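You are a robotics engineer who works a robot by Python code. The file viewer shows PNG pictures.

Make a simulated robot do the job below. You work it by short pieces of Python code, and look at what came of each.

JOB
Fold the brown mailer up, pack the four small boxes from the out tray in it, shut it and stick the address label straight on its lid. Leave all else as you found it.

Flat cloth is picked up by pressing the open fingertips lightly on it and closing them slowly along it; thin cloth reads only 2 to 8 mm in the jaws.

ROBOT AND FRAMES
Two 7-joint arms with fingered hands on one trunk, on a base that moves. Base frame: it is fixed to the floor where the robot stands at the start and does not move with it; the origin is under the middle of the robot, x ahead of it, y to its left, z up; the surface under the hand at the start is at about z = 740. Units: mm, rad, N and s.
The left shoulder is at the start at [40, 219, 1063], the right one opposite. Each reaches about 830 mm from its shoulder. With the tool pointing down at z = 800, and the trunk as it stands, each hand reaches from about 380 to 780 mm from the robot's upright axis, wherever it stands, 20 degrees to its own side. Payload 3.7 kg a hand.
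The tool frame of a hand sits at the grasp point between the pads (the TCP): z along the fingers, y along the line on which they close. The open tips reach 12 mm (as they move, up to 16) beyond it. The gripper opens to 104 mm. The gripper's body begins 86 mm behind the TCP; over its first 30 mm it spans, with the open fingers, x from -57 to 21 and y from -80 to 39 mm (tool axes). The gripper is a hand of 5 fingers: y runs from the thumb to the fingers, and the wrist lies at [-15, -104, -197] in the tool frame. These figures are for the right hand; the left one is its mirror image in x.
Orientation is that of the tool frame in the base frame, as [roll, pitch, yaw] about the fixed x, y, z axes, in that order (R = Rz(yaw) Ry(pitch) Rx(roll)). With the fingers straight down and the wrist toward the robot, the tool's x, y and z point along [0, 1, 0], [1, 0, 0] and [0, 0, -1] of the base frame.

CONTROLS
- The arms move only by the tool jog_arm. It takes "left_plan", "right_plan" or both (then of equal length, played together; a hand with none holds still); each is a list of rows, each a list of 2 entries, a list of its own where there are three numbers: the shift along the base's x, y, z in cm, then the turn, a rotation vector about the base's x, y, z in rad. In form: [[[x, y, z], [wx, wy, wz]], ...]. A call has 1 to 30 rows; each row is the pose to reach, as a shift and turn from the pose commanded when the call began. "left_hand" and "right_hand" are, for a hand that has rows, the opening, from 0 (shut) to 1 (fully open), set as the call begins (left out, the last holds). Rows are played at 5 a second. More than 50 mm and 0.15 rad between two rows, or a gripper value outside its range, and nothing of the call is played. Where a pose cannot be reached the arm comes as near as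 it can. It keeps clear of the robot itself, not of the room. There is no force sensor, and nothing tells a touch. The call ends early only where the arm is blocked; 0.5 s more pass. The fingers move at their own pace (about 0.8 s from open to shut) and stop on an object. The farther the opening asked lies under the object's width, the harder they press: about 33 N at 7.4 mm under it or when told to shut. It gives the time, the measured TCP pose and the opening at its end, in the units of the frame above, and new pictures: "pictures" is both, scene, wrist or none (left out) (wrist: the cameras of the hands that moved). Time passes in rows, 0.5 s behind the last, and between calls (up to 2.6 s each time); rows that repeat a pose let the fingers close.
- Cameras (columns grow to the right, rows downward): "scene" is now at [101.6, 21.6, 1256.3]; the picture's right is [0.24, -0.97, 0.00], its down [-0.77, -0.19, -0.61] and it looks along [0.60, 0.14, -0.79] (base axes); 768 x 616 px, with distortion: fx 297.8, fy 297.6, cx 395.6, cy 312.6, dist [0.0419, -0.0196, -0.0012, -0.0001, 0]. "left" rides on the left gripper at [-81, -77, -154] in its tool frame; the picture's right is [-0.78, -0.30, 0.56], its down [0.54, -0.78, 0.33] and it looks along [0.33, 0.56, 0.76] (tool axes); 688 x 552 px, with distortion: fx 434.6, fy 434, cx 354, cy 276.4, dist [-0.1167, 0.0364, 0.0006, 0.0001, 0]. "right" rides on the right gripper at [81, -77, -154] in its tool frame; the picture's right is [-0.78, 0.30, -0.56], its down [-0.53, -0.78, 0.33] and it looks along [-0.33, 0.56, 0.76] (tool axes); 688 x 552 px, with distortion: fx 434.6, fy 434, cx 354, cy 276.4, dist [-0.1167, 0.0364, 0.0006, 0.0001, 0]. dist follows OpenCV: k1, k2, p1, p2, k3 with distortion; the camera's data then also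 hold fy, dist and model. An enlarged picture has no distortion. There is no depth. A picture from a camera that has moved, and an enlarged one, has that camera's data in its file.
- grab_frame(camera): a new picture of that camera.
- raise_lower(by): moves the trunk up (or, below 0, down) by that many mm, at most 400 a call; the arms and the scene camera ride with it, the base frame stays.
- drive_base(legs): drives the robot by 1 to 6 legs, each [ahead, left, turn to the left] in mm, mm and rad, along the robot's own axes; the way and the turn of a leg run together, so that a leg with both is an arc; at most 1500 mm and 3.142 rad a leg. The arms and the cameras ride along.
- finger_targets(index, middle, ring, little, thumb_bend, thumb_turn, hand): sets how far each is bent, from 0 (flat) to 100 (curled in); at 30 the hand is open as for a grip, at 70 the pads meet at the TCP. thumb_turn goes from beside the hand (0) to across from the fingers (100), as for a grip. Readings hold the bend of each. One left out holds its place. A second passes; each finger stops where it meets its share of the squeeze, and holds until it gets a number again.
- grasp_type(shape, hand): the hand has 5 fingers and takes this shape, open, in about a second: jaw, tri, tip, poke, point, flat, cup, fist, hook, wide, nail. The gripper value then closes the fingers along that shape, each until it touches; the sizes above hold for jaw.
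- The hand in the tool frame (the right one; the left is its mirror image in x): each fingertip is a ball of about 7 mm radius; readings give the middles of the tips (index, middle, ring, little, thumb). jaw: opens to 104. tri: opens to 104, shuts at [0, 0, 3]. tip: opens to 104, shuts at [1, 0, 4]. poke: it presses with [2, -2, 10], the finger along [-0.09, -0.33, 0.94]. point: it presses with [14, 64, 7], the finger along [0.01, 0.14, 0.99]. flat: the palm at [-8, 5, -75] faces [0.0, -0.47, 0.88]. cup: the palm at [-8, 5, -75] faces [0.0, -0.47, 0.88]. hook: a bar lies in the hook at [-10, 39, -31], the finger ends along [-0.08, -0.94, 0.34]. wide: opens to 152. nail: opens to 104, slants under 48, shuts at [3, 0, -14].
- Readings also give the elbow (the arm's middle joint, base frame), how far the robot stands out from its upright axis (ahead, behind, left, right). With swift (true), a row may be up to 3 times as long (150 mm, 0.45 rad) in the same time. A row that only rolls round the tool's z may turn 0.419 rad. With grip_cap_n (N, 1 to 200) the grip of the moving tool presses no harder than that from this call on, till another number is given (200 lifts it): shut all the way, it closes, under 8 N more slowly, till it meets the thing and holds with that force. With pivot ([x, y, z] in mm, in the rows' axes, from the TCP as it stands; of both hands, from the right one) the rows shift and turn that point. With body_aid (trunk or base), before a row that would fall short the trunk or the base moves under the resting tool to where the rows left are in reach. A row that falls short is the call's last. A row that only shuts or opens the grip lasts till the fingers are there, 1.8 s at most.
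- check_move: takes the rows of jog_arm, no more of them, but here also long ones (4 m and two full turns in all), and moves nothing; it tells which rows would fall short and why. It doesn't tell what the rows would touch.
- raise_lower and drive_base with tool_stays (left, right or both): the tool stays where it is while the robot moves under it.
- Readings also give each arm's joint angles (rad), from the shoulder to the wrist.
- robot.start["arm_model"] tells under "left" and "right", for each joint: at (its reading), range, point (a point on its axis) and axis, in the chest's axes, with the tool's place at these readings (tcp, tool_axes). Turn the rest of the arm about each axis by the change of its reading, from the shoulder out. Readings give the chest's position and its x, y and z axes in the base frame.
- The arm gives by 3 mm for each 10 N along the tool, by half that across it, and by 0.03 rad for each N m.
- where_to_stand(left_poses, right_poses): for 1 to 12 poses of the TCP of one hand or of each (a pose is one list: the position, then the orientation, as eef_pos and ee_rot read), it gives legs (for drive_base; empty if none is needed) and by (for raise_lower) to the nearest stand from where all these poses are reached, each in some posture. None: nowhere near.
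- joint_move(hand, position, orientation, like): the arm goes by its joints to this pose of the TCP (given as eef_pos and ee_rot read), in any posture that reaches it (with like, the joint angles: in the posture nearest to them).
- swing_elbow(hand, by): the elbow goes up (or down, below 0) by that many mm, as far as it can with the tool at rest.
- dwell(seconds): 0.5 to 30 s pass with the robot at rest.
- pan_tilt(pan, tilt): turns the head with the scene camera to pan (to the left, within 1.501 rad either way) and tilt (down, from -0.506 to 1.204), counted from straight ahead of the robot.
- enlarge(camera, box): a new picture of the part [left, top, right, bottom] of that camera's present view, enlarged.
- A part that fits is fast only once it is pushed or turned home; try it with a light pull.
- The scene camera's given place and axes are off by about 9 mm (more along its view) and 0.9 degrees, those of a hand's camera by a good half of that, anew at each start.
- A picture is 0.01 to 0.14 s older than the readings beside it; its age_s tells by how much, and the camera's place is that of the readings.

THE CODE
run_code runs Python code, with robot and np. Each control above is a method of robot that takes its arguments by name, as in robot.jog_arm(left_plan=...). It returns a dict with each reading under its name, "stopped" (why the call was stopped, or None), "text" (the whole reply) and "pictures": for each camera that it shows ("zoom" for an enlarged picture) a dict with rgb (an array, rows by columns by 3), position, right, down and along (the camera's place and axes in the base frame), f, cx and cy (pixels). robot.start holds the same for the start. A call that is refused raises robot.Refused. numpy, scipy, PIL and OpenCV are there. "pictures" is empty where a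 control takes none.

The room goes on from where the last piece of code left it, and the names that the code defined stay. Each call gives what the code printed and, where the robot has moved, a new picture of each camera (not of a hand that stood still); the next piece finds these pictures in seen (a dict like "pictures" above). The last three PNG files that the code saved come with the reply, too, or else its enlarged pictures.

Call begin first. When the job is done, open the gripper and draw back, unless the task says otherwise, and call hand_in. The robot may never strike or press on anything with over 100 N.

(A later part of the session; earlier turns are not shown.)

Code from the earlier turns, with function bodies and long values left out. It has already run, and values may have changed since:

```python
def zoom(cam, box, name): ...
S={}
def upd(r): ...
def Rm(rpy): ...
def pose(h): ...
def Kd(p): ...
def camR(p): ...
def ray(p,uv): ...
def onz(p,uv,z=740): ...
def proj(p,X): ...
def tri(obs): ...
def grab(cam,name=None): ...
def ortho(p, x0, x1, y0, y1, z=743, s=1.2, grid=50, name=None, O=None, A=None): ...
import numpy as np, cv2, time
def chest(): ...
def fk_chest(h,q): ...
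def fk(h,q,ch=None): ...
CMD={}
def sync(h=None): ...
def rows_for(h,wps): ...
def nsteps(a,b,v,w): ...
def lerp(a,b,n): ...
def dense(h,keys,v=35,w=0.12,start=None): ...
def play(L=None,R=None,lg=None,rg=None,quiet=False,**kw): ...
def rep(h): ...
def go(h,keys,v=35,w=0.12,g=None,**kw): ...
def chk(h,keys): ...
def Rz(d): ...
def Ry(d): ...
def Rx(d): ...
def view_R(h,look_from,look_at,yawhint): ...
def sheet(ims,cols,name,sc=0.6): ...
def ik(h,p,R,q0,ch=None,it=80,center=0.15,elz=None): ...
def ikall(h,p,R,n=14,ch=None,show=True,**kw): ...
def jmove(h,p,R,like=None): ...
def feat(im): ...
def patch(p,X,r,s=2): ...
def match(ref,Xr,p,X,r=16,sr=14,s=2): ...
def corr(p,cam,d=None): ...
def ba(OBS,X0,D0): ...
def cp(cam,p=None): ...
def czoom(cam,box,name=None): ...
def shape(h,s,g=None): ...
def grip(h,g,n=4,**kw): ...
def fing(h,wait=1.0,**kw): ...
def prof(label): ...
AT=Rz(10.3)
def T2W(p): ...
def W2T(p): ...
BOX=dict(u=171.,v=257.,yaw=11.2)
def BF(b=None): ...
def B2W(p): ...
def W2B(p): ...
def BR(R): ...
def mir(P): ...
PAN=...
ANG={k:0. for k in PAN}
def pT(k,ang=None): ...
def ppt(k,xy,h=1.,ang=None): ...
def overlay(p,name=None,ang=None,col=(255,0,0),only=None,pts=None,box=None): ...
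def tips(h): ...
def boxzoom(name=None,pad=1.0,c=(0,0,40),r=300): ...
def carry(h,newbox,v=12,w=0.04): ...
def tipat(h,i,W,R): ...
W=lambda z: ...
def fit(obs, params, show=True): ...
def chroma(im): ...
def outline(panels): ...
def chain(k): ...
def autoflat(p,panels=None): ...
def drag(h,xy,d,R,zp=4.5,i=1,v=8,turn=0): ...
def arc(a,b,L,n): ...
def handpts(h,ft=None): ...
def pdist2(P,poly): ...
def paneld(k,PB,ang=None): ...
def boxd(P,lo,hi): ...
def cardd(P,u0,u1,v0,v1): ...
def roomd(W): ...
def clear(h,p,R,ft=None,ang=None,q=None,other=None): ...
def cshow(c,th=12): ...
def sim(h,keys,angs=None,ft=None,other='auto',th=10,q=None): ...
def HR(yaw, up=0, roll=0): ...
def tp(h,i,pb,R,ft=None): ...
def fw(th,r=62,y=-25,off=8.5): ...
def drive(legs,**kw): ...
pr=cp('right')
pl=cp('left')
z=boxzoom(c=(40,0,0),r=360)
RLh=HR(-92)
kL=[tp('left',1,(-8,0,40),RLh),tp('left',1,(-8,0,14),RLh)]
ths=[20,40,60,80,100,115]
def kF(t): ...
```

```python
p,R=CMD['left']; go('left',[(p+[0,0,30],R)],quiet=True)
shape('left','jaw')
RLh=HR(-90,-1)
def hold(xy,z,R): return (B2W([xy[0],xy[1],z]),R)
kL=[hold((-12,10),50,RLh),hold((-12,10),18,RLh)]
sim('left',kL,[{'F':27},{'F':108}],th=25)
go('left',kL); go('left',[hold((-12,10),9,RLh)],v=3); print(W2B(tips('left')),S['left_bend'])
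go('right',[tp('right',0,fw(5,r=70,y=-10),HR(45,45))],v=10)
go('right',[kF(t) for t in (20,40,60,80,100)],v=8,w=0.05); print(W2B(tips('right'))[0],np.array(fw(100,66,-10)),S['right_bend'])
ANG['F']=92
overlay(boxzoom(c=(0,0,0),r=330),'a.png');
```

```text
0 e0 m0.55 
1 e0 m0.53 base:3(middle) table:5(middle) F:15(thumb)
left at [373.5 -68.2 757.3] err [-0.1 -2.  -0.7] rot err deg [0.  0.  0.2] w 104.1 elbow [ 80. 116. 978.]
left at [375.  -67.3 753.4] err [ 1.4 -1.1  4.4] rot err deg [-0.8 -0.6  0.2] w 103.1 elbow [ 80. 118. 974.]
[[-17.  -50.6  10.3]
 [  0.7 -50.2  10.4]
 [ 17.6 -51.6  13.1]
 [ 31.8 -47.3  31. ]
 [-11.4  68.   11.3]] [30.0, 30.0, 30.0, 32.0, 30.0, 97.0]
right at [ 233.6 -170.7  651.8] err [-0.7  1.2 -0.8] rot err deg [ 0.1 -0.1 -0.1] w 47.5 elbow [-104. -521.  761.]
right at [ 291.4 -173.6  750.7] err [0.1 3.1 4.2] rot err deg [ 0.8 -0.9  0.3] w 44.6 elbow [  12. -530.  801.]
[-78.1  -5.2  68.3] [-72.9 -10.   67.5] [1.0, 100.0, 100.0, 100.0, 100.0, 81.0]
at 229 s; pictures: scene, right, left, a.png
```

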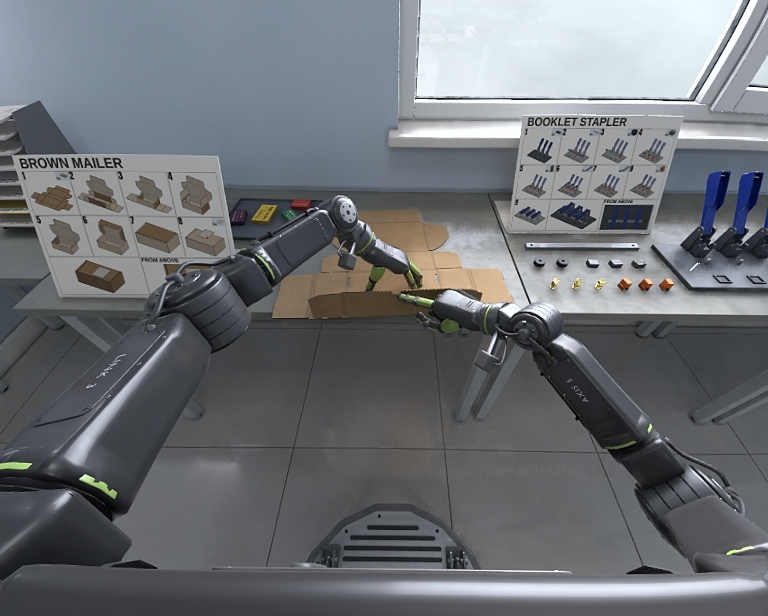

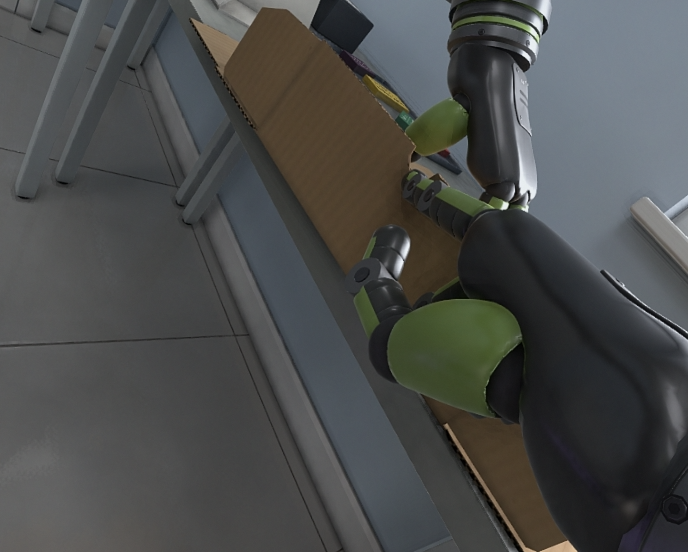

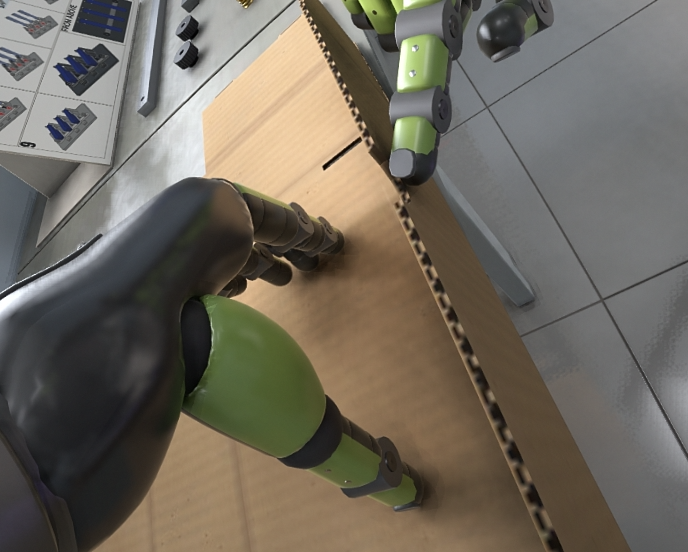

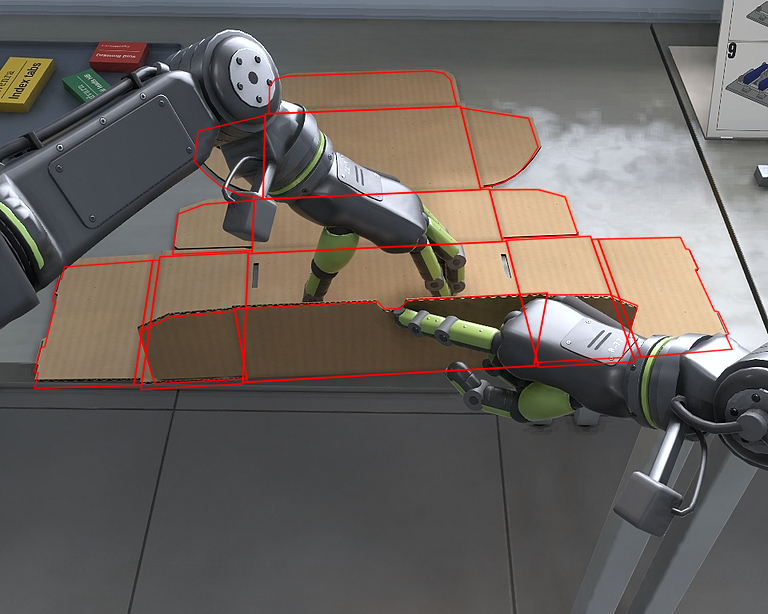

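```python
def kF(t,r=60,y=-35): return tp('right',0,fw(t,r=r,y=y),HR(45,np.interp(t,[0,20,90,120],[46,44,25,20])))
pl0=cp('left')
go('right',[kF(55,62,-20)],v=8)
upd(robot.dwell(seconds=2))
pl=cp('left'); z=boxzoom(c=(0,0,0),r=330)
ANG['F']=95; a=overlay(pl0,only=['base','F','eFR','eFL','SR','IR'])
ANG['F']=75; b=overlay(pl,only=['base','F','eFR','eFL','SR','IR'])
sheet([a,b],2,'b.png',sc=1); overlay(z,'a.png');
```

```text
right at [ 261.  -189.1  725.3] err [-0.1 -0.4  8.5] rot err deg [ 1.5 -1.4 -0.2] w 48.5 elbow [ -47. -560.  794.]
at 233 s; pictures: scene, right, b.png, a.png
```

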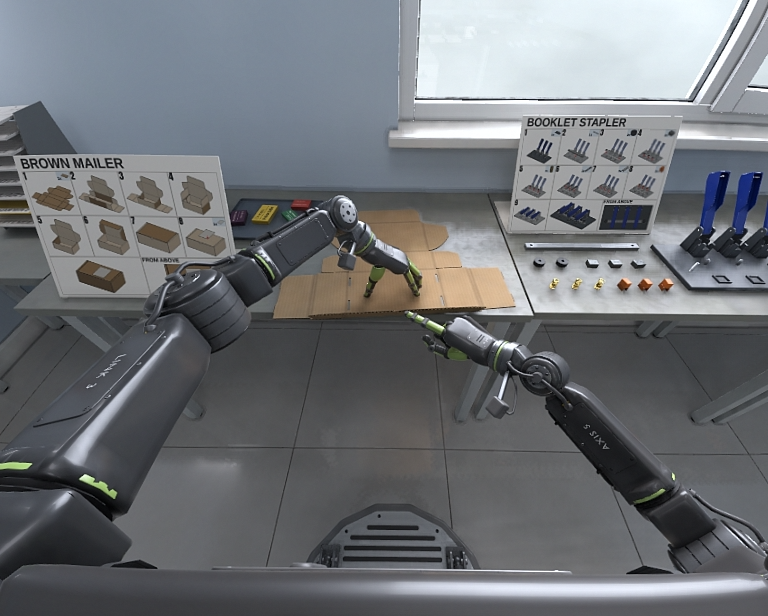

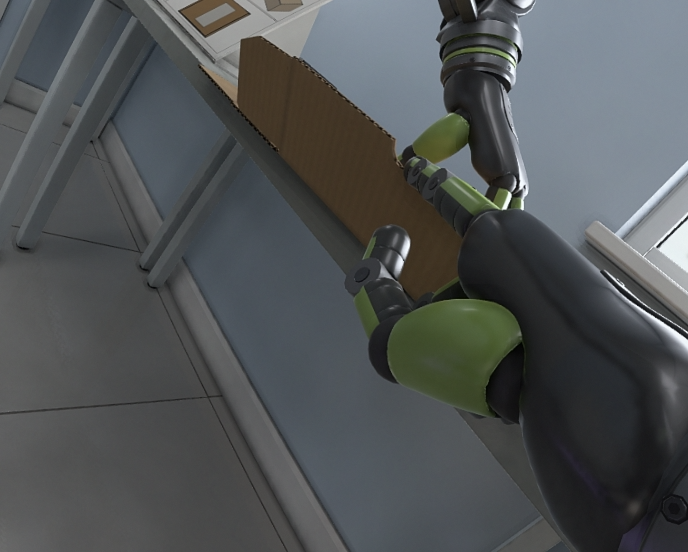

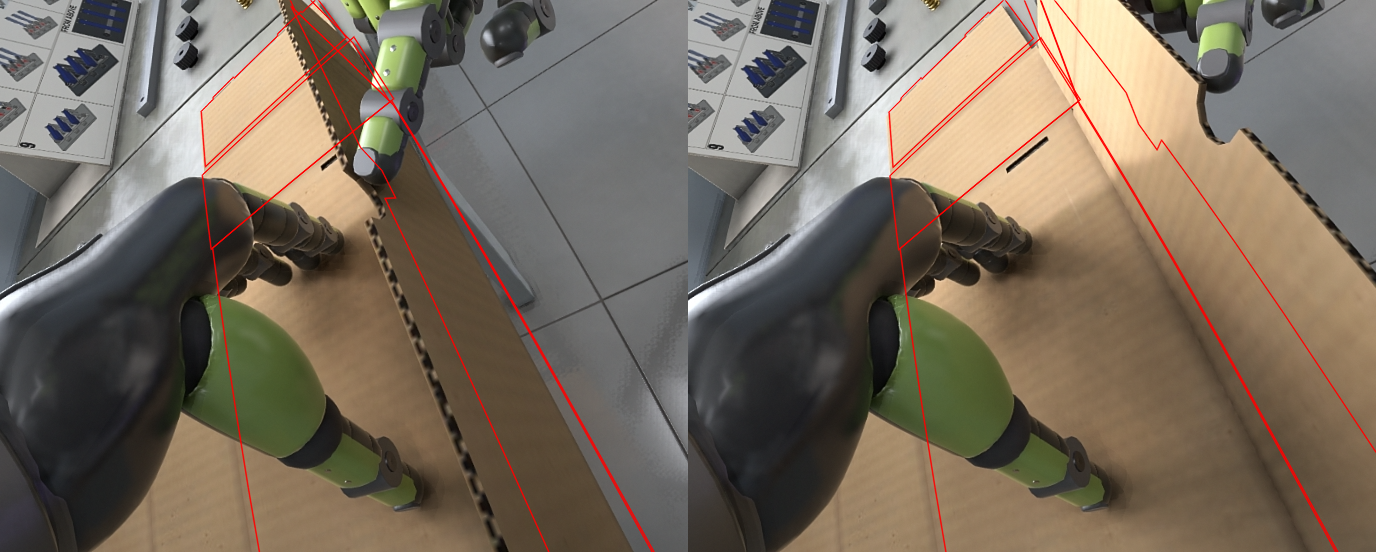

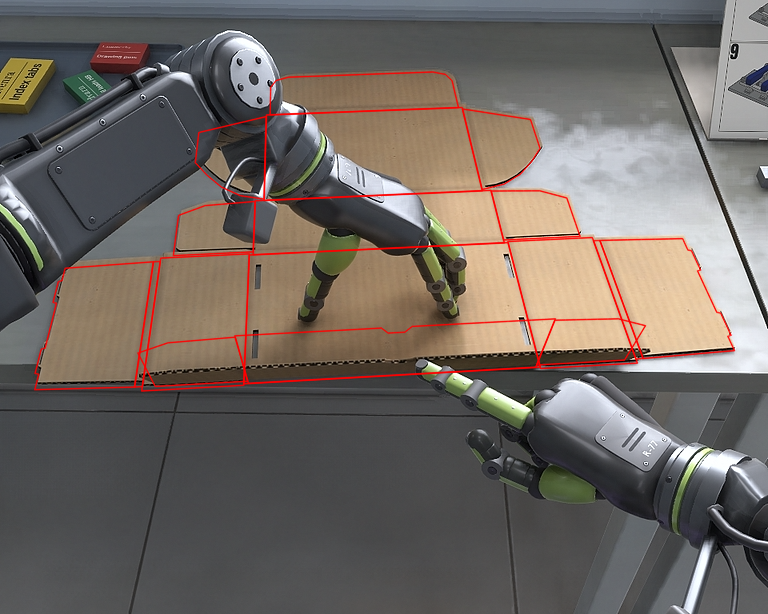

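```python
rep('right'); print(S['right_joint angles'],W2B(tips('right'))[0],S['chest position'])
go('right',[tp('right',0,(-165,-35,45),HR(45,35))],v=8)
print(S['right_joint angles'],S['chest position'])
upd(robot.dwell(seconds=1)); rep('right')
pl=cp('left'); z=boxzoom(c=(0,0,0),r=330)
ANG['F']=55; b=overlay(pl,'b.png',only=['base','F','eFR','eFL','SR','IR'])
```

```text
right at [ 258.2 -186.2  723.5] err [-2.9  2.5  6.7] rot err deg [ 1.4 -1.2  0.2] w 46.3 elbow [ -46. -558.  792.]
[0.169, 0.628, -0.475, 1.895, -1.901, 0.531, 2.515] [-124.7  -16.2   60.8] [-220.0, -188.0, 1049.1]
right at [ 222.  -216.   709.2] err [-0.9  0.3  0.2] rot err deg [ 0.  -0.1 -0.1] w 46.8 elbow [ -80. -592.  806.]
[0.012, 0.719, -0.421, 1.998, -1.876, 0.482, 2.496] [-217.8, -187.9, 1048.6]
right at [ 222.2 -215.8  709.1] err [-0.7  0.5  0.1] rot err deg [ 0.1  0.  -0.1] w 46.8 elbow [ -80. -592.  806.]
at 236 s; pictures: scene, right, b.png
```

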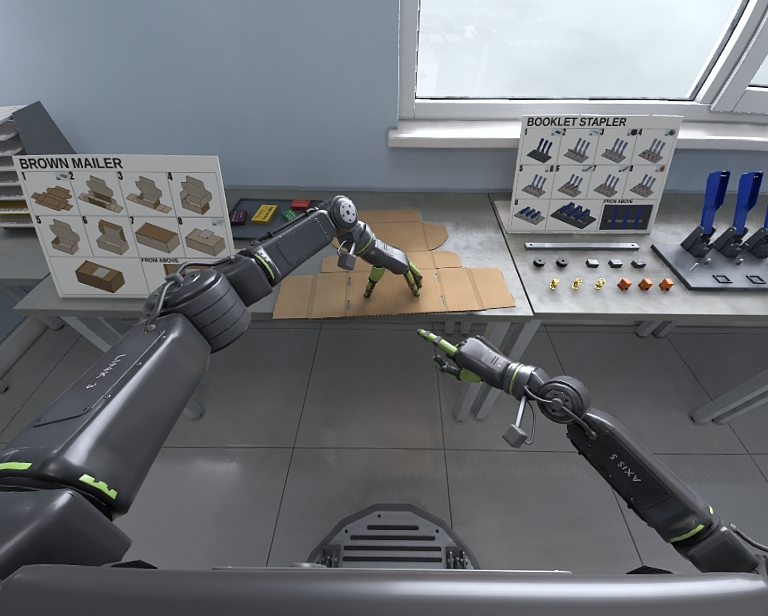

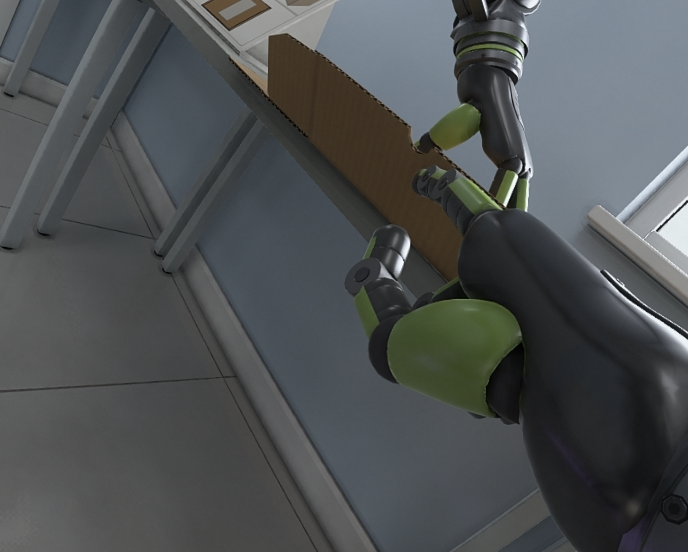

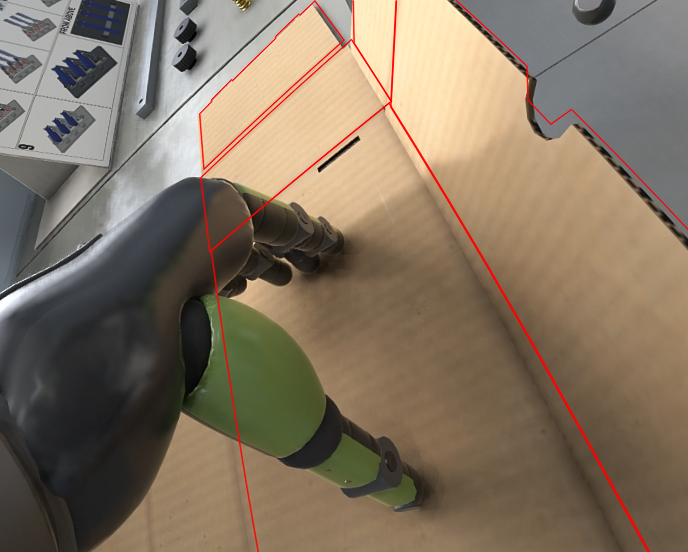

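```python
z=boxzoom(c=(40,0,0),r=360); autoflat(z,[k for k in PAN if k not in('base','F','eFL','eFR')])
def kF(t,r=52,y=-40): return tp('right',0,fw(t,r=r,y=y),HR(40,np.interp(t,[0,20,90,120],[46,44,30,25])))
ths=[45,60,80,100,115]
sim('right',[kF(t) for t in ths],[{'F':t} for t in ths])
go('right',[kF(t) for t in ths],v=8,w=0.05); print(W2B(tips('right'))[0],np.array(fw(115,52,-40)),S['right_bend'])
upd(robot.dwell(seconds=1))
pl0=cp('left')
p,R=CMD['right']; go('right',[(p+BF()[1]@[-85,0,-8],R)],v=10)
upd(robot.dwell(seconds=1)); pl=cp('left')
ANG['F']=108; a=overlay(pl0,only=['base','F','eFR','eFL','SR','IR'])
ANG['F']=70; b=overlay(pl,only=['base','F','eFR','eFL','SR','IR'])
sheet([a,b],2,'b.png',sc=1)
```

```text
box [ 69.6 319.    4.8] score 0.42
0 e0 m0.67 F:-1(index)
1 e0 m0.64 F:-1(index)
2 e0 m0.60 F:-1(index)
3 e0 m0.55 F:-1(index) other:37(index/index)
4 e0 m0.53 F:-1(index) other:23(index/index)
right at [ 308.3 -194.8  730.5] err [-0.4  1.8  2. ] rot err deg [ 0.4 -0.8  0.2] w 52.8 elbow [ -12. -516.  785.]
[-64.4 -35.2  66.8] [-61.7 -40.   51.7] [0.0, 100.0, 100.0, 100.0, 100.0, 81.0]
right at [ 226.  -219.3  721.7] err [-0.7 -0.5  1.2] rot err deg [ 0.1 -0.1 -0. ] w 47.2 elbow [ -98. -528.  764.]
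at 244 s; pictures: scene, right, b.png
```

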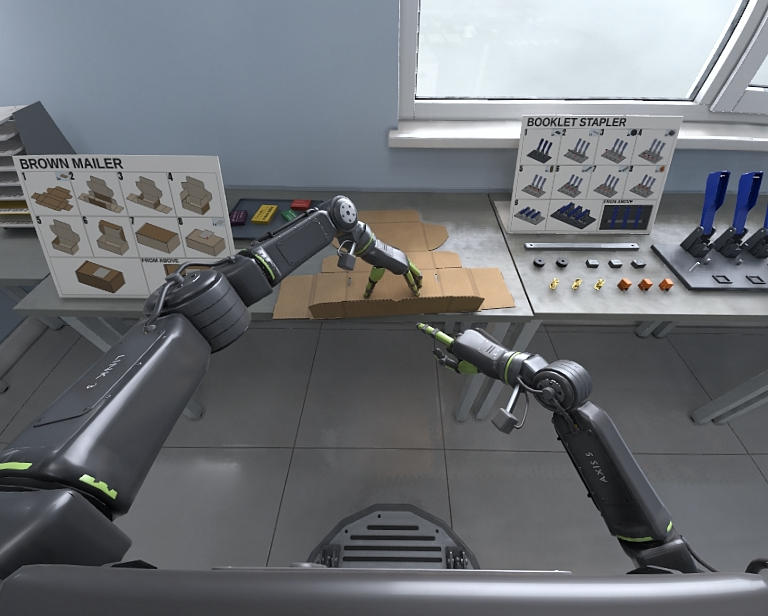

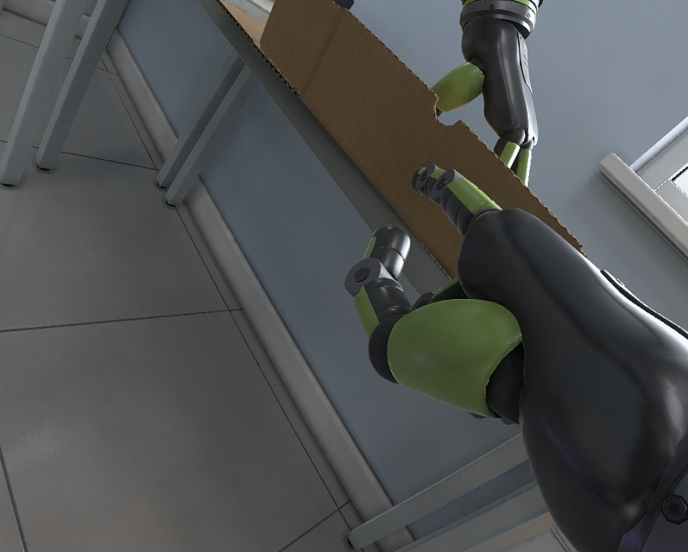

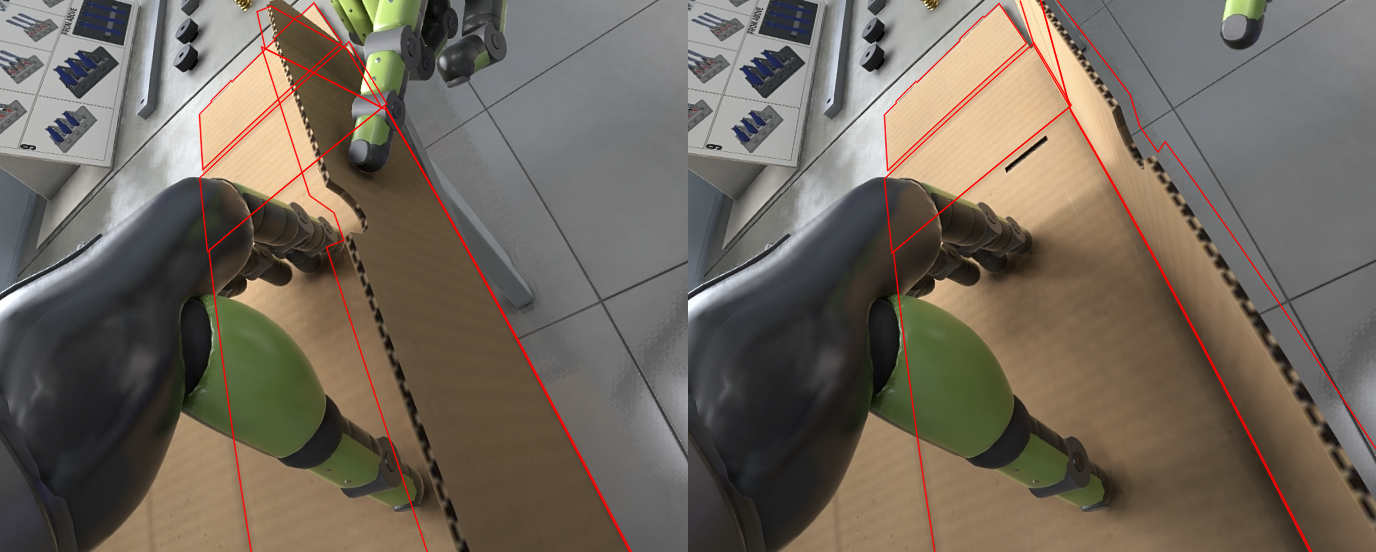

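```python
def tipang(h,i,cx,sg):
    t=W2B(tips(h))[i]; dx=(t[0]-cx)*sg; dz=t[2]-1
    return np.degrees(np.arctan2(dz,dx)+np.arcsin(8/np.hypot(dx,dz))),np.hypot(dx,dz)
RLh=HR(-90,-1)
go('left',[hold((-12,10),22,RLh),hold((8,10),22,RLh)],v=10,quiet=True); go('left',[hold((8,10),8.5,RLh)],v=4)
def kF(t,r=45,y=-40): return tp('right',0,fw(t,r=r,y=y),HR(35,np.interp(t,[0,20,90,130],[46,44,25,10])))
go('right',[kF(70),kF(90),kF(110)],v=8,w=0.05); print(tipang('right',0,-76,-1))
for t in (118,124,130,136):
    go('right',[kF(t)],v=4,w=0.05,quiet=True); a=tipang('right',0,-76,-1); print(t,a)
    if a[0]>119: break
pl0=cp('left')
p,R=CMD['right']; go('right',[(p+BF()[1]@[-30,0,8],R),(p+BF()[1]@[-95,0,5],R)],v=10)
upd(robot.dwell(seconds=1)); pl=cp('left')
ANG['F']=116; a=overlay(pl0,only=['base','F','eFR','eFL','SR','IR'])
ANG['F']=88; b=overlay(pl,only=['base','F','eFR','eFL','SR','IR'])
sheet([a,b],2,'b.png',sc=1)
```

```text
left at [397.5 -61.8 753.3] err [ 0.2 -0.6  4.8] rot err deg [-1.1 -0.5  0.2] w 102.9 elbow [ 94.  51. 992.]
right at [ 292.3 -200.4  735.3] err [0.5 1.3 0.6] rot err deg [ 0.  -0.2  0.1] w 51.2 elbow [ -30. -450.  758.]
(np.float64(108.53112559743266), np.float64(55.62368231014558))
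118 (np.float64(112.62679904543158), np.float64(35.88082356980905))
124 (np.float64(114.815769875577), np.float64(60.49702801197733))
130 (np.float64(130.9969389306956), np.float64(43.99637241533172))
right at [ 217.7 -236.7  736.4] err [0.8 1.3 0.7] rot err deg [0.4 0.  0. ] w 46.9 elbow [ -73. -463.  742.]
at 258 s; pictures: scene, right, left, b.png
```

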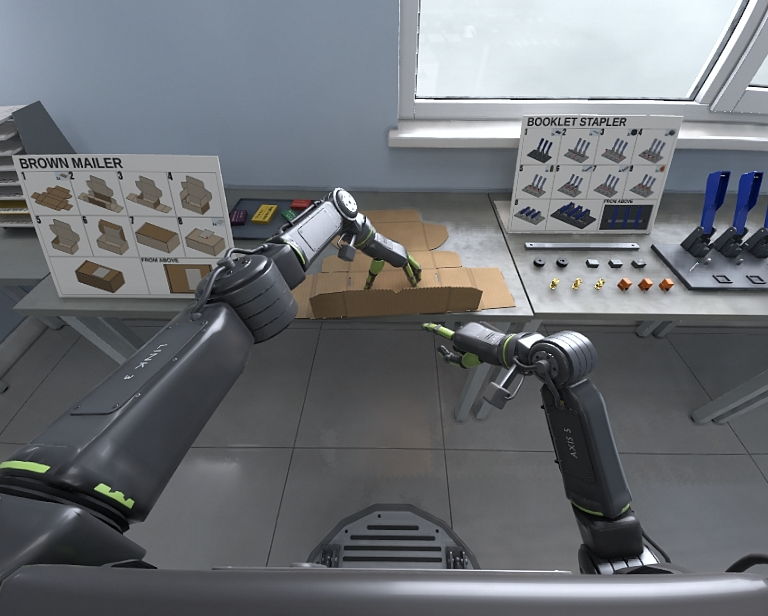

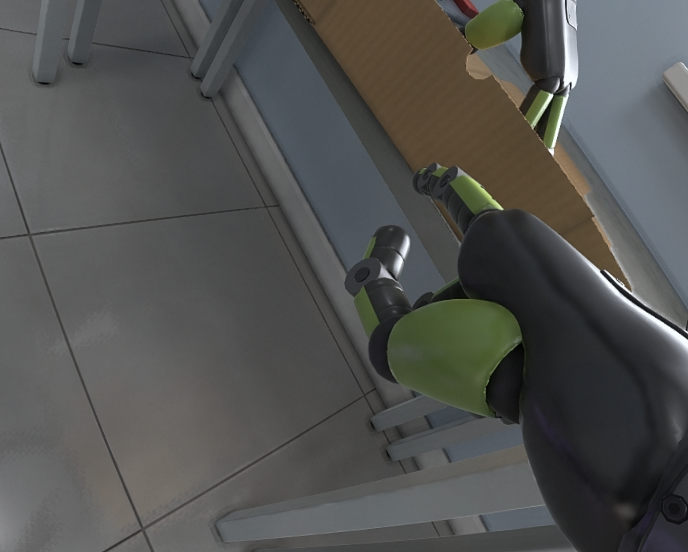

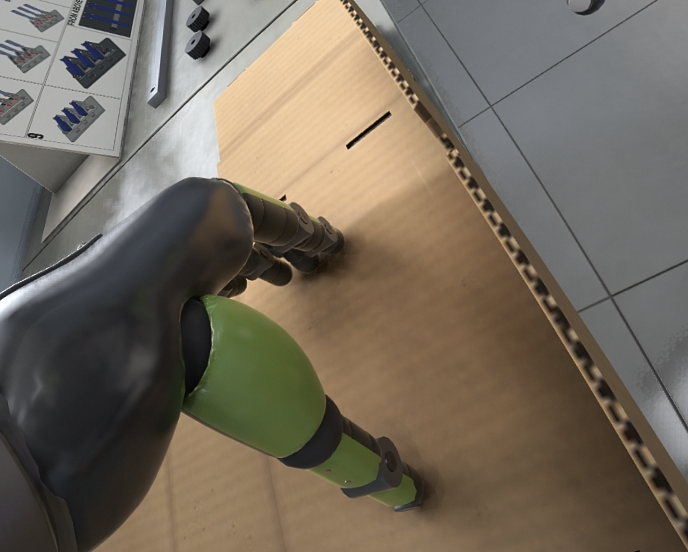

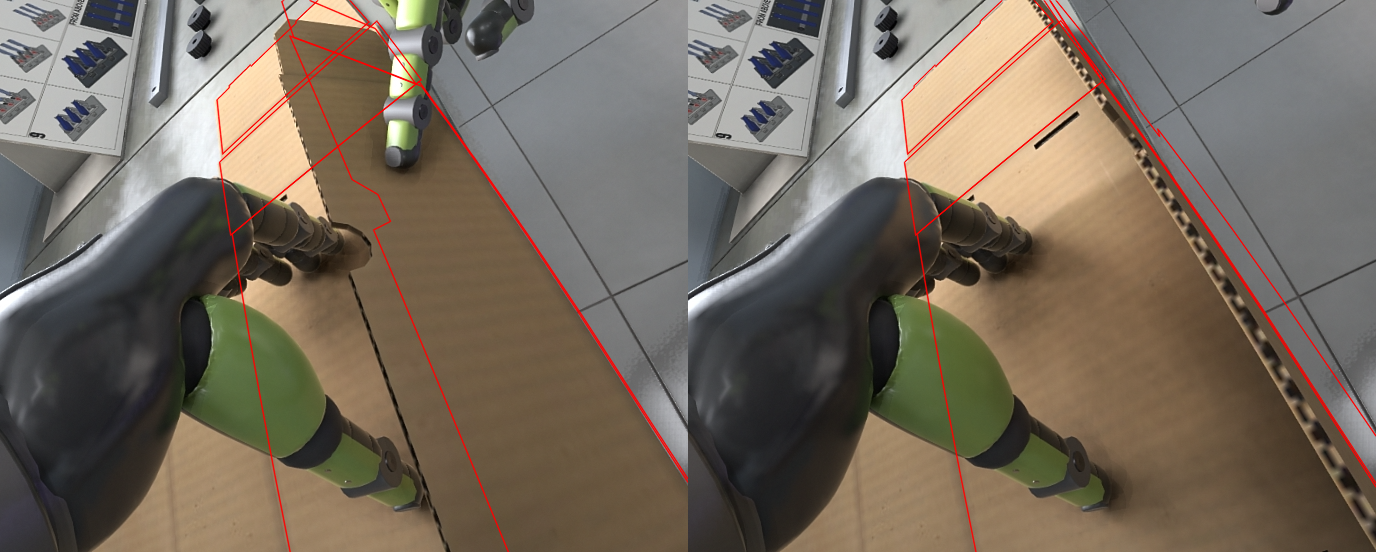

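```python
ANG['F']=94
go('left',[hold((8,10),130,RLh),(B2W([-40,120,190]),HR(-50))])
go('right',[tp('right',0,(-150,-120,170),HR(45,20)),(B2W([-100,-200,200]),HR(50,0))])
drive([[190,0,0]])
shape('right','nail',0.3); upd(robot.dwell(seconds=1.5)); print(S['right_bend'],S['right_fingertips'])
fing('right',wait=2,index=0); print(S['right_bend'],S['right_fingertips'])
print(S['right_joint angles'],S['left_joint angles'])
```

```text
left at [323.9  33.9 928.5] err [ 1.6  1.5 -1.5] rot err deg [ 0.1 -0.3 -0.1] w 103.8 elbow [   4.  264. 1068.]
right at [ 349.7 -292.4  939.8] err [ 1.8 -0.3 -0.2] rot err deg [ 0.1  0.5 -0.2] w 46.9 elbow [ 140. -482.  926.]
drive None [-362.5  318. ] head 0.2
[70.0, 93.0, 95.0, 96.0, 50.0, 100.0] [[1.4, 23.0, -13.9], [-8.6, -3.9, -46.4], [-24.5, -6.7, -54.0], [-35.8, -8.3, -61.1], [1.9, -23.0, -15.4]]
[0.0, 93.0, 95.0, 96.0, 44.0, 100.0] [[12.3, 96.1, -24.6], [-8.6, -3.9, -46.4], [-24.5, -6.7, -54.0], [-35.8, -8.3, -61.1], [1.4, -24.4, -14.1]]
[1.045, 0.476, -0.269, 1.555, -2.004, 1.859, 2.758] [1.63, 0.674, -1.408, 1.504, 1.573, -1.127, 0.045]
at 275 s; pictures: scene, right, left
```

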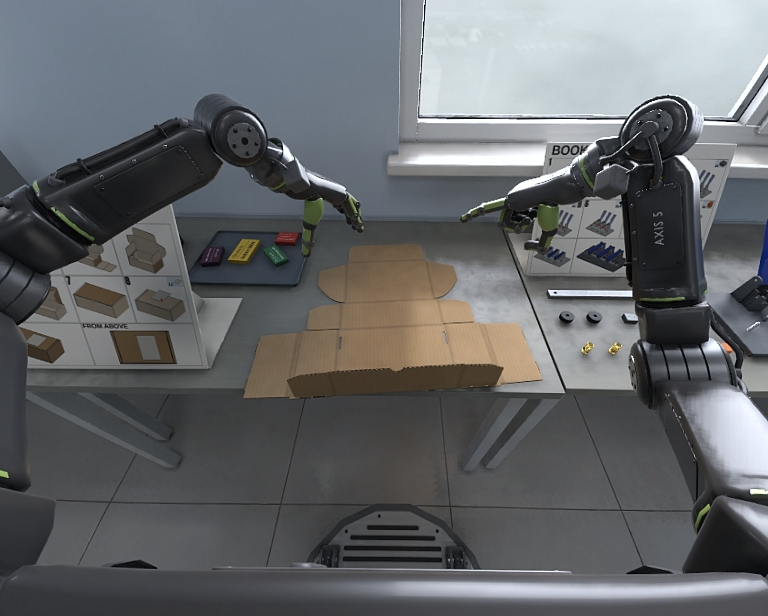

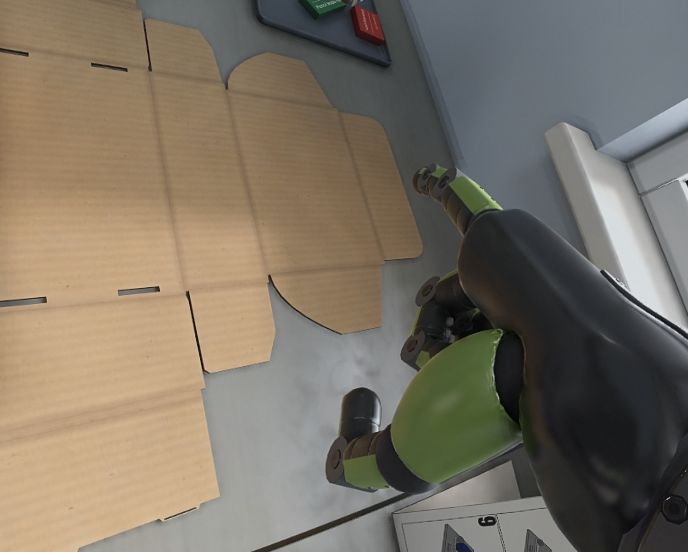

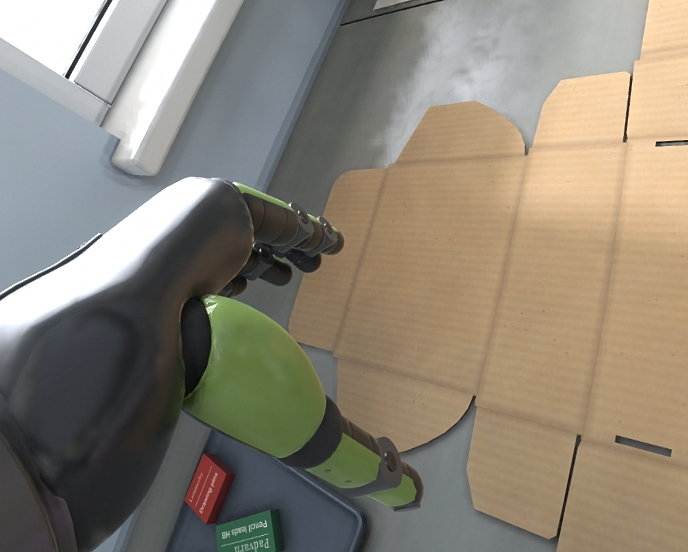

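```python
z=boxzoom(c=(60,0,0),r=360); autoflat(z,[k for k in PAN if k not in('base','F','eFL','eFR')])
RLh=HR(-75,-1)
kL=[hold((20,30),130,RLh),hold((20,30),20,RLh)]
sim('left',kL); print(chk('left',kL))
Rs=HR(75,-3)
kS=[tp('right',4,(235,-205,80),Rs),tp('right',4,(235,-205,10),Rs),tp('right',4,(240,-165,10),Rs)]
sim('right',kS,other=kL[-1]); print(chk('right',kS))
o=ikall('right',*kS[-1])
```

```text
box [ 71.2 319.1   4.8] score 0.54
0 e0 m0.66 
1 e0 m0.70 base:5(middle) table:7(middle)
every row is in reach
left fingertips at the last pose, as now bent (base frame): [[430.0, -94.0, 757.0], [444.0, -86.0, 756.0], [460.0, -78.0, 760.0], [471.0, -67.0, 778.0], [376.0, 11.0, 760.0]]
0 e39 m0.02 
1 e47 m0.02 table:2(thumb) lid:4(index)
2 e48 m0.02 dR:-0(thumb) table:2(thumb) lid:4(index)
right hand would fall short: row 1, 2, 3 (row 1: the arm is stretched; short by 36.0 mm and 0.07 rad; no clear posture reaches the last pose from here; it does with the base 100.0 mm ahead and 0.0 to the left; it does with the tool turned by [0.0, -0.524, 0.017] rad about the base axes; with body_aid the robot looks for a place from which the rows are in reach)
right fingertips at the last pose, as now bent (base frame): [[656.0, -50.0, 756.0], [677.0, -148.0, 783.0], [693.0, -151.0, 791.0], [704.0, -152.0, 797.0], [666.0, -170.0, 752.0]]
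at 275 s; pictures: scene, 279_zoom.png
```

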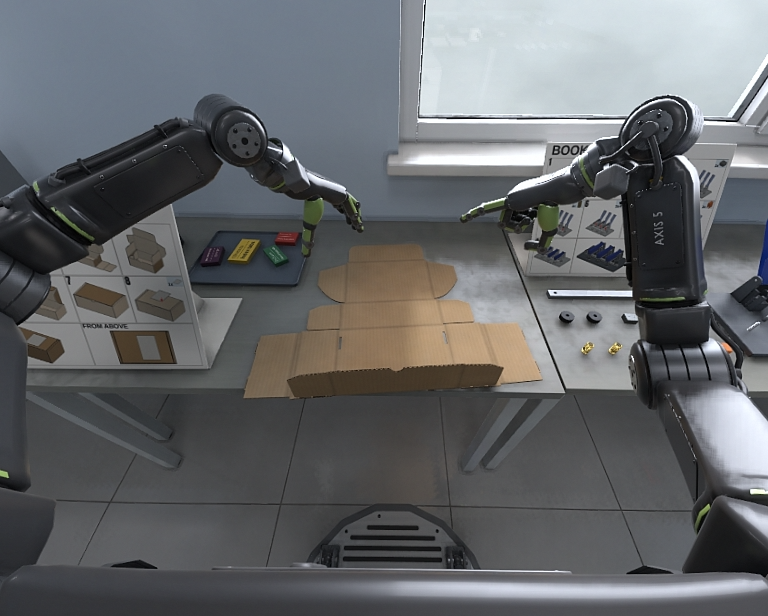

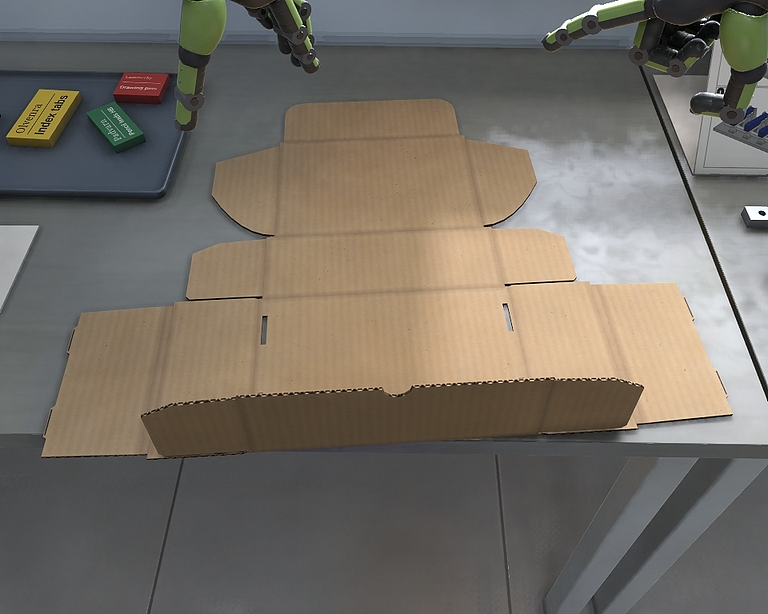

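```python
go('left',[(CMD['left'][0]+AT@[-80,0,20],HR(-50))]); go('right',[(CMD['right'][0]+AT@[-60,0,0],HR(55))])
drive([[100,0,0]])
fing('right',wait=2,index=100); print(S['right_bend'],S['right_fingertips'])
sim('left',kL); print(chk('left',kL))
Rs=HR(75,-3)
kS=[tp('right',4,(235,-205,80),Rs),tp('right',4,(235,-205,10),Rs),tp('right',4,(240,-165,10),Rs)]
q=sim('right',kS,other=kL[-1]); print(q,chk('right',kS))
o=ikall('right',*kS[-1])
```

```text
left at [430.8  53.1 948.8] err [ 0.5 -1.3  1.5] rot err deg [ 0.  -0.1  0.1] w 103.8 elbow [ 152.  330. 1079.]
right at [ 476.1 -267.6  939.5] err [-2.6 -0.3  0.6] rot err deg [ 0.1 -0.2 -0.3] w 105.3 elbow [ 298. -509.  926.]
drive None [-265.6  315.5] head 0.5
[78.0, 93.0, 95.0, 96.0, 50.0, 100.0] [[5.4, -11.5, -9.2], [-8.6, -3.9, -46.4], [-24.5, -6.7, -54.0], [-35.8, -8.3, -61.1], [2.3, -24.4, -15.6]]
0 e0 m0.27 
1 e0 m0.33 base:5(middle) table:7(middle)
every row is in reach
left fingertips at the last pose, as now bent (base frame): [[431.0, -92.0, 755.0], [444.0, -84.0, 754.0], [461.0, -76.0, 758.0], [472.0, -65.0, 776.0], [377.0, 13.0, 758.0]]
0 e0 m0.71 
1 e0 m0.84 table:-5(index) dR:-1(index)
2 e0 m0.85 dR:-7(index) table:-5(index)
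[ 1.3  0.4 -1.4  1.  -1.3  1.1  2.1] every row is in reach
right fingertips at the last pose, as now bent (base frame): [[667.0, -157.0, 742.0], [680.0, -148.0, 779.0], [696.0, -150.0, 787.0], [707.0, -151.0, 793.0], [669.0, -170.0, 748.0]]
  q 1.32 0.46 -1.48 0.96 -1.24 1.08 2.10 margin 0.86 elbow [ 451. -410.  980.] wrist [ 686. -240.  936.]
  q 1.09 0.37 -0.91 0.96 1.43 -1.33 -1.02 margin 0.68 elbow [ 435. -391.  922.] wrist [ 686. -240.  936.]
at 283 s; pictures: scene, right, left
```

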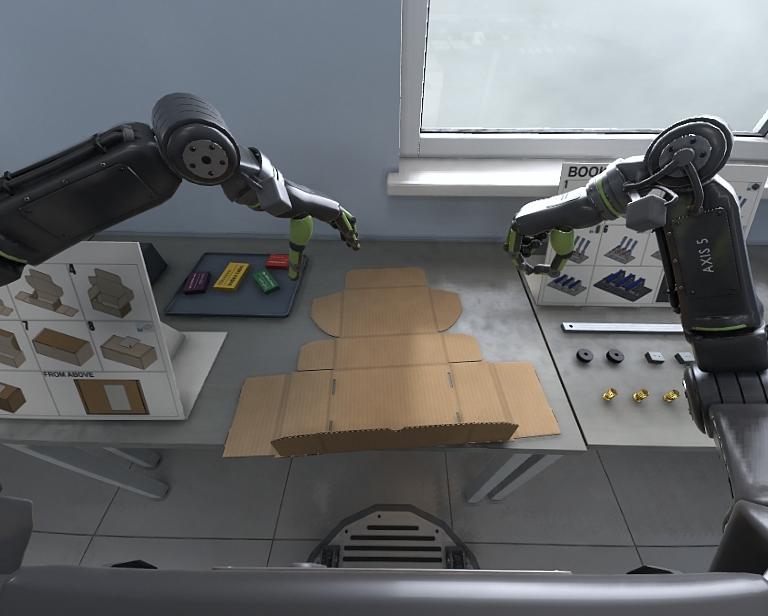

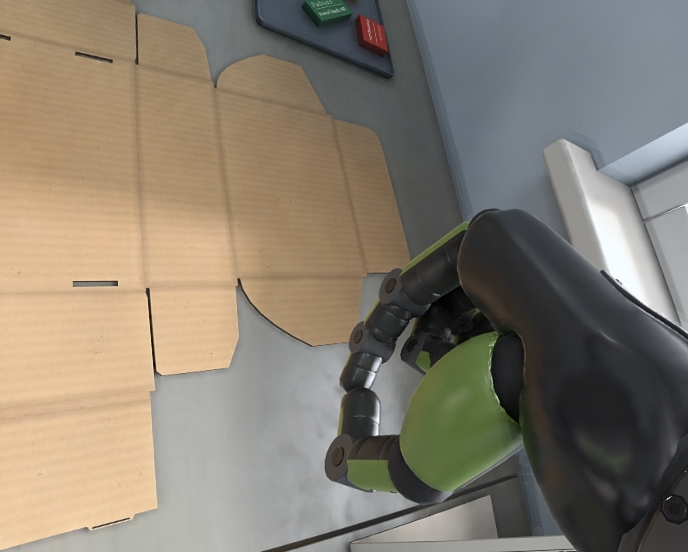

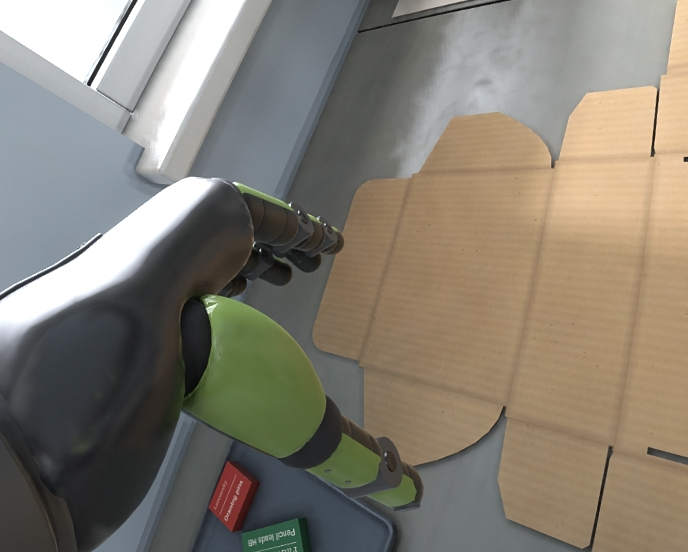

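```python
fing('right',wait=2,index=0); print(S['right_bend'],S['right_fingertips'])
go('left',kL); go('left',[hold((20,30),9,RLh)],v=4)
Rs=HR(78,0)
go('right',[tp('right',4,(240,-200,80),Rs),tp('right',4,(240,-200,18),Rs)])
for z in (13,11,9,7):
    go('right',[tp('right',4,(240,-200,z),Rs)],v=3,quiet=True); print(z,W2B(tips('right'))[[0,4]].ravel(),(pose('right')[0]-CMD['right'][0]))
zoom('right',[270,320,450,500],'a.png')
pl=cp('left'); uv=proj(pl,tips('right')[4])[0]; print(uv)
```

```text
[0.0, 93.0, 95.0, 96.0, 44.0, 100.0] [[9.9, 95.1, -23.1], [-8.6, -3.9, -46.4], [-24.5, -6.7, -54.0], [-35.8, -8.3, -61.1], [2.3, -24.4, -15.6]]
left at [406.7 -37.8 760.2] err [1.4 0.6 0.2] rot err deg [-0.2 -0.   0.1] w 103.8 elbow [260. 327. 985.]
left at [406.9 -38.5 754. ] err [ 1.6 -0.1  5. ] rot err deg [-1.  -0.8  0.1] w 102.7 elbow [257. 330. 978.]
right at [ 678.6 -179.5  742.2] err [-0.  -0.8 -0.2] rot err deg [0.2 0.1 0.2] w 105.4 elbow [ 426. -388.  906.]
13 [ 256.9  -81.5   21.8  240.3 -201.5   11.9] [ 0.6 -1.3 -1. ]
11 [ 257.8  -80.8   20.4  241.2 -200.8   10.5] [ 1.3 -0.4 -0.4]
9 [ 256.2  -81.1   18.1  239.4 -201.1    8.5] [-0.3 -1.2 -0.5]
7 [ 257.4  -80.8   17.7  240.5 -200.8    8.4] [ 0.7 -0.7  1.4]
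[144.3 166.1]
at 295 s; pictures: scene, right, left, a.png
```

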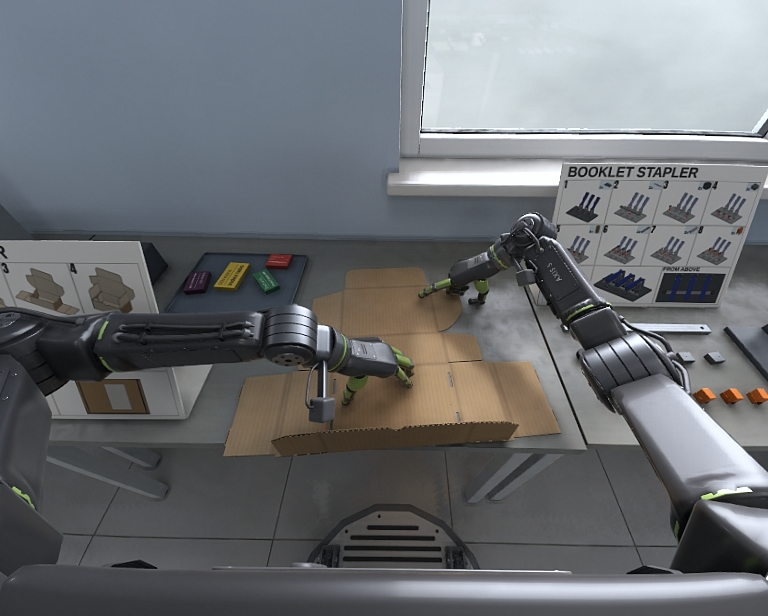

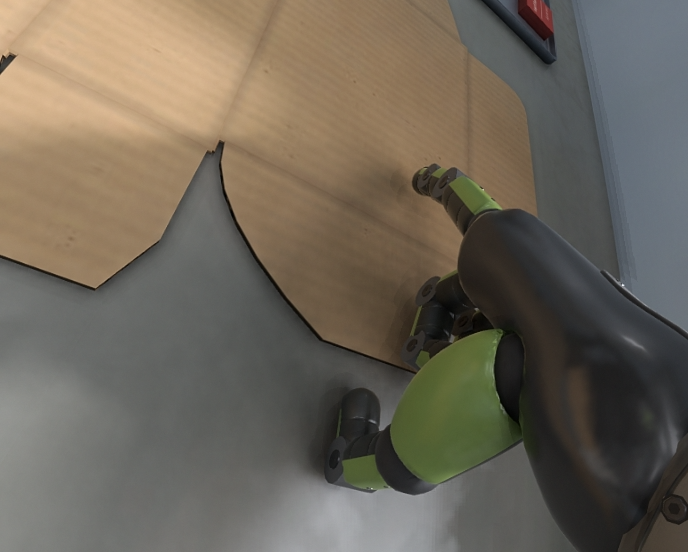

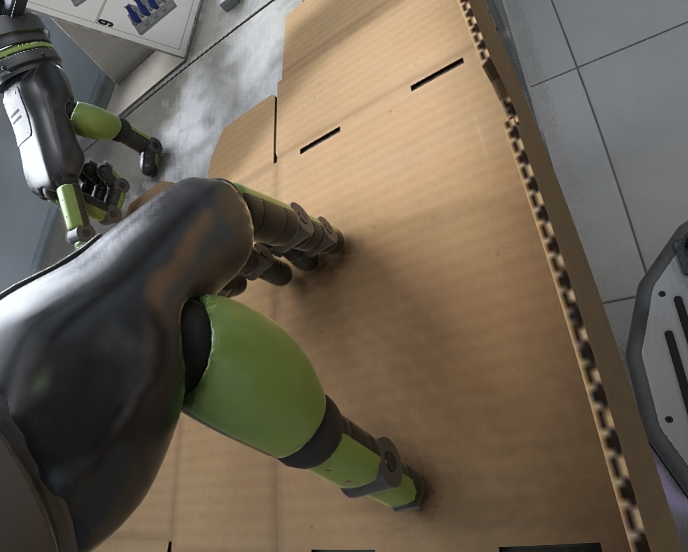

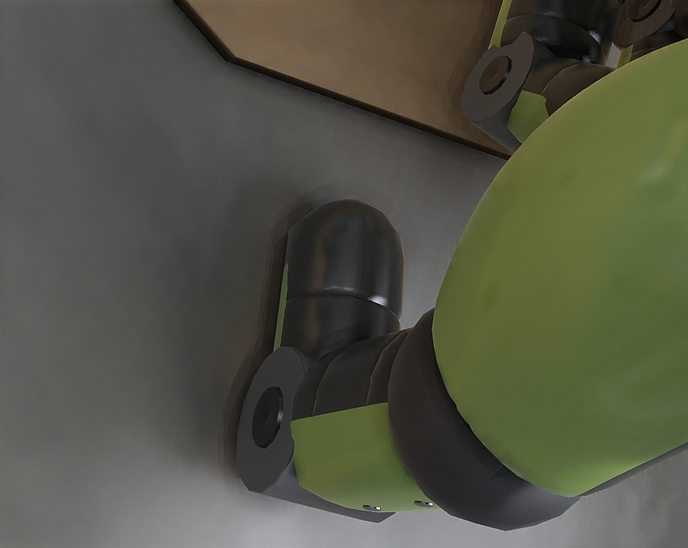

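```python
ims=[]
for y in (-182,-176,-170,-164):
    go('right',[tp('right',4,(240+(y+200)*0.2,y,7.5),Rs)],v=2.5,quiet=True); print(y,W2B(tips('right'))[[0,4]].ravel(),(pose('right')[0]-CMD['right'][0]))
    ims.append(robot.enlarge(camera='right',box=[250,290,450,490])['pictures']['zoom']['rgb'])
sheet(ims,4,'a.png',sc=0.5)
```

```text
-182 [ 262.   -62.7   17.   245.2 -182.7    7.7] [ 1.7 -0.3  0.2]
-176 [ 262.3  -58.8   18.9  246.6 -181.9    8.1] [ 1.5 -2.6  2.2]
-170 [ 262.6  -49.8   18.4  246.1 -172.4    8.1] [ 1.5 -2.5 -0.1]
-164 [ 264.6  -43.8   19.9  248.  -166.8    9.1] [ 1.2 -2.1  2.1]
at 300 s; pictures: scene, right, a.png
```

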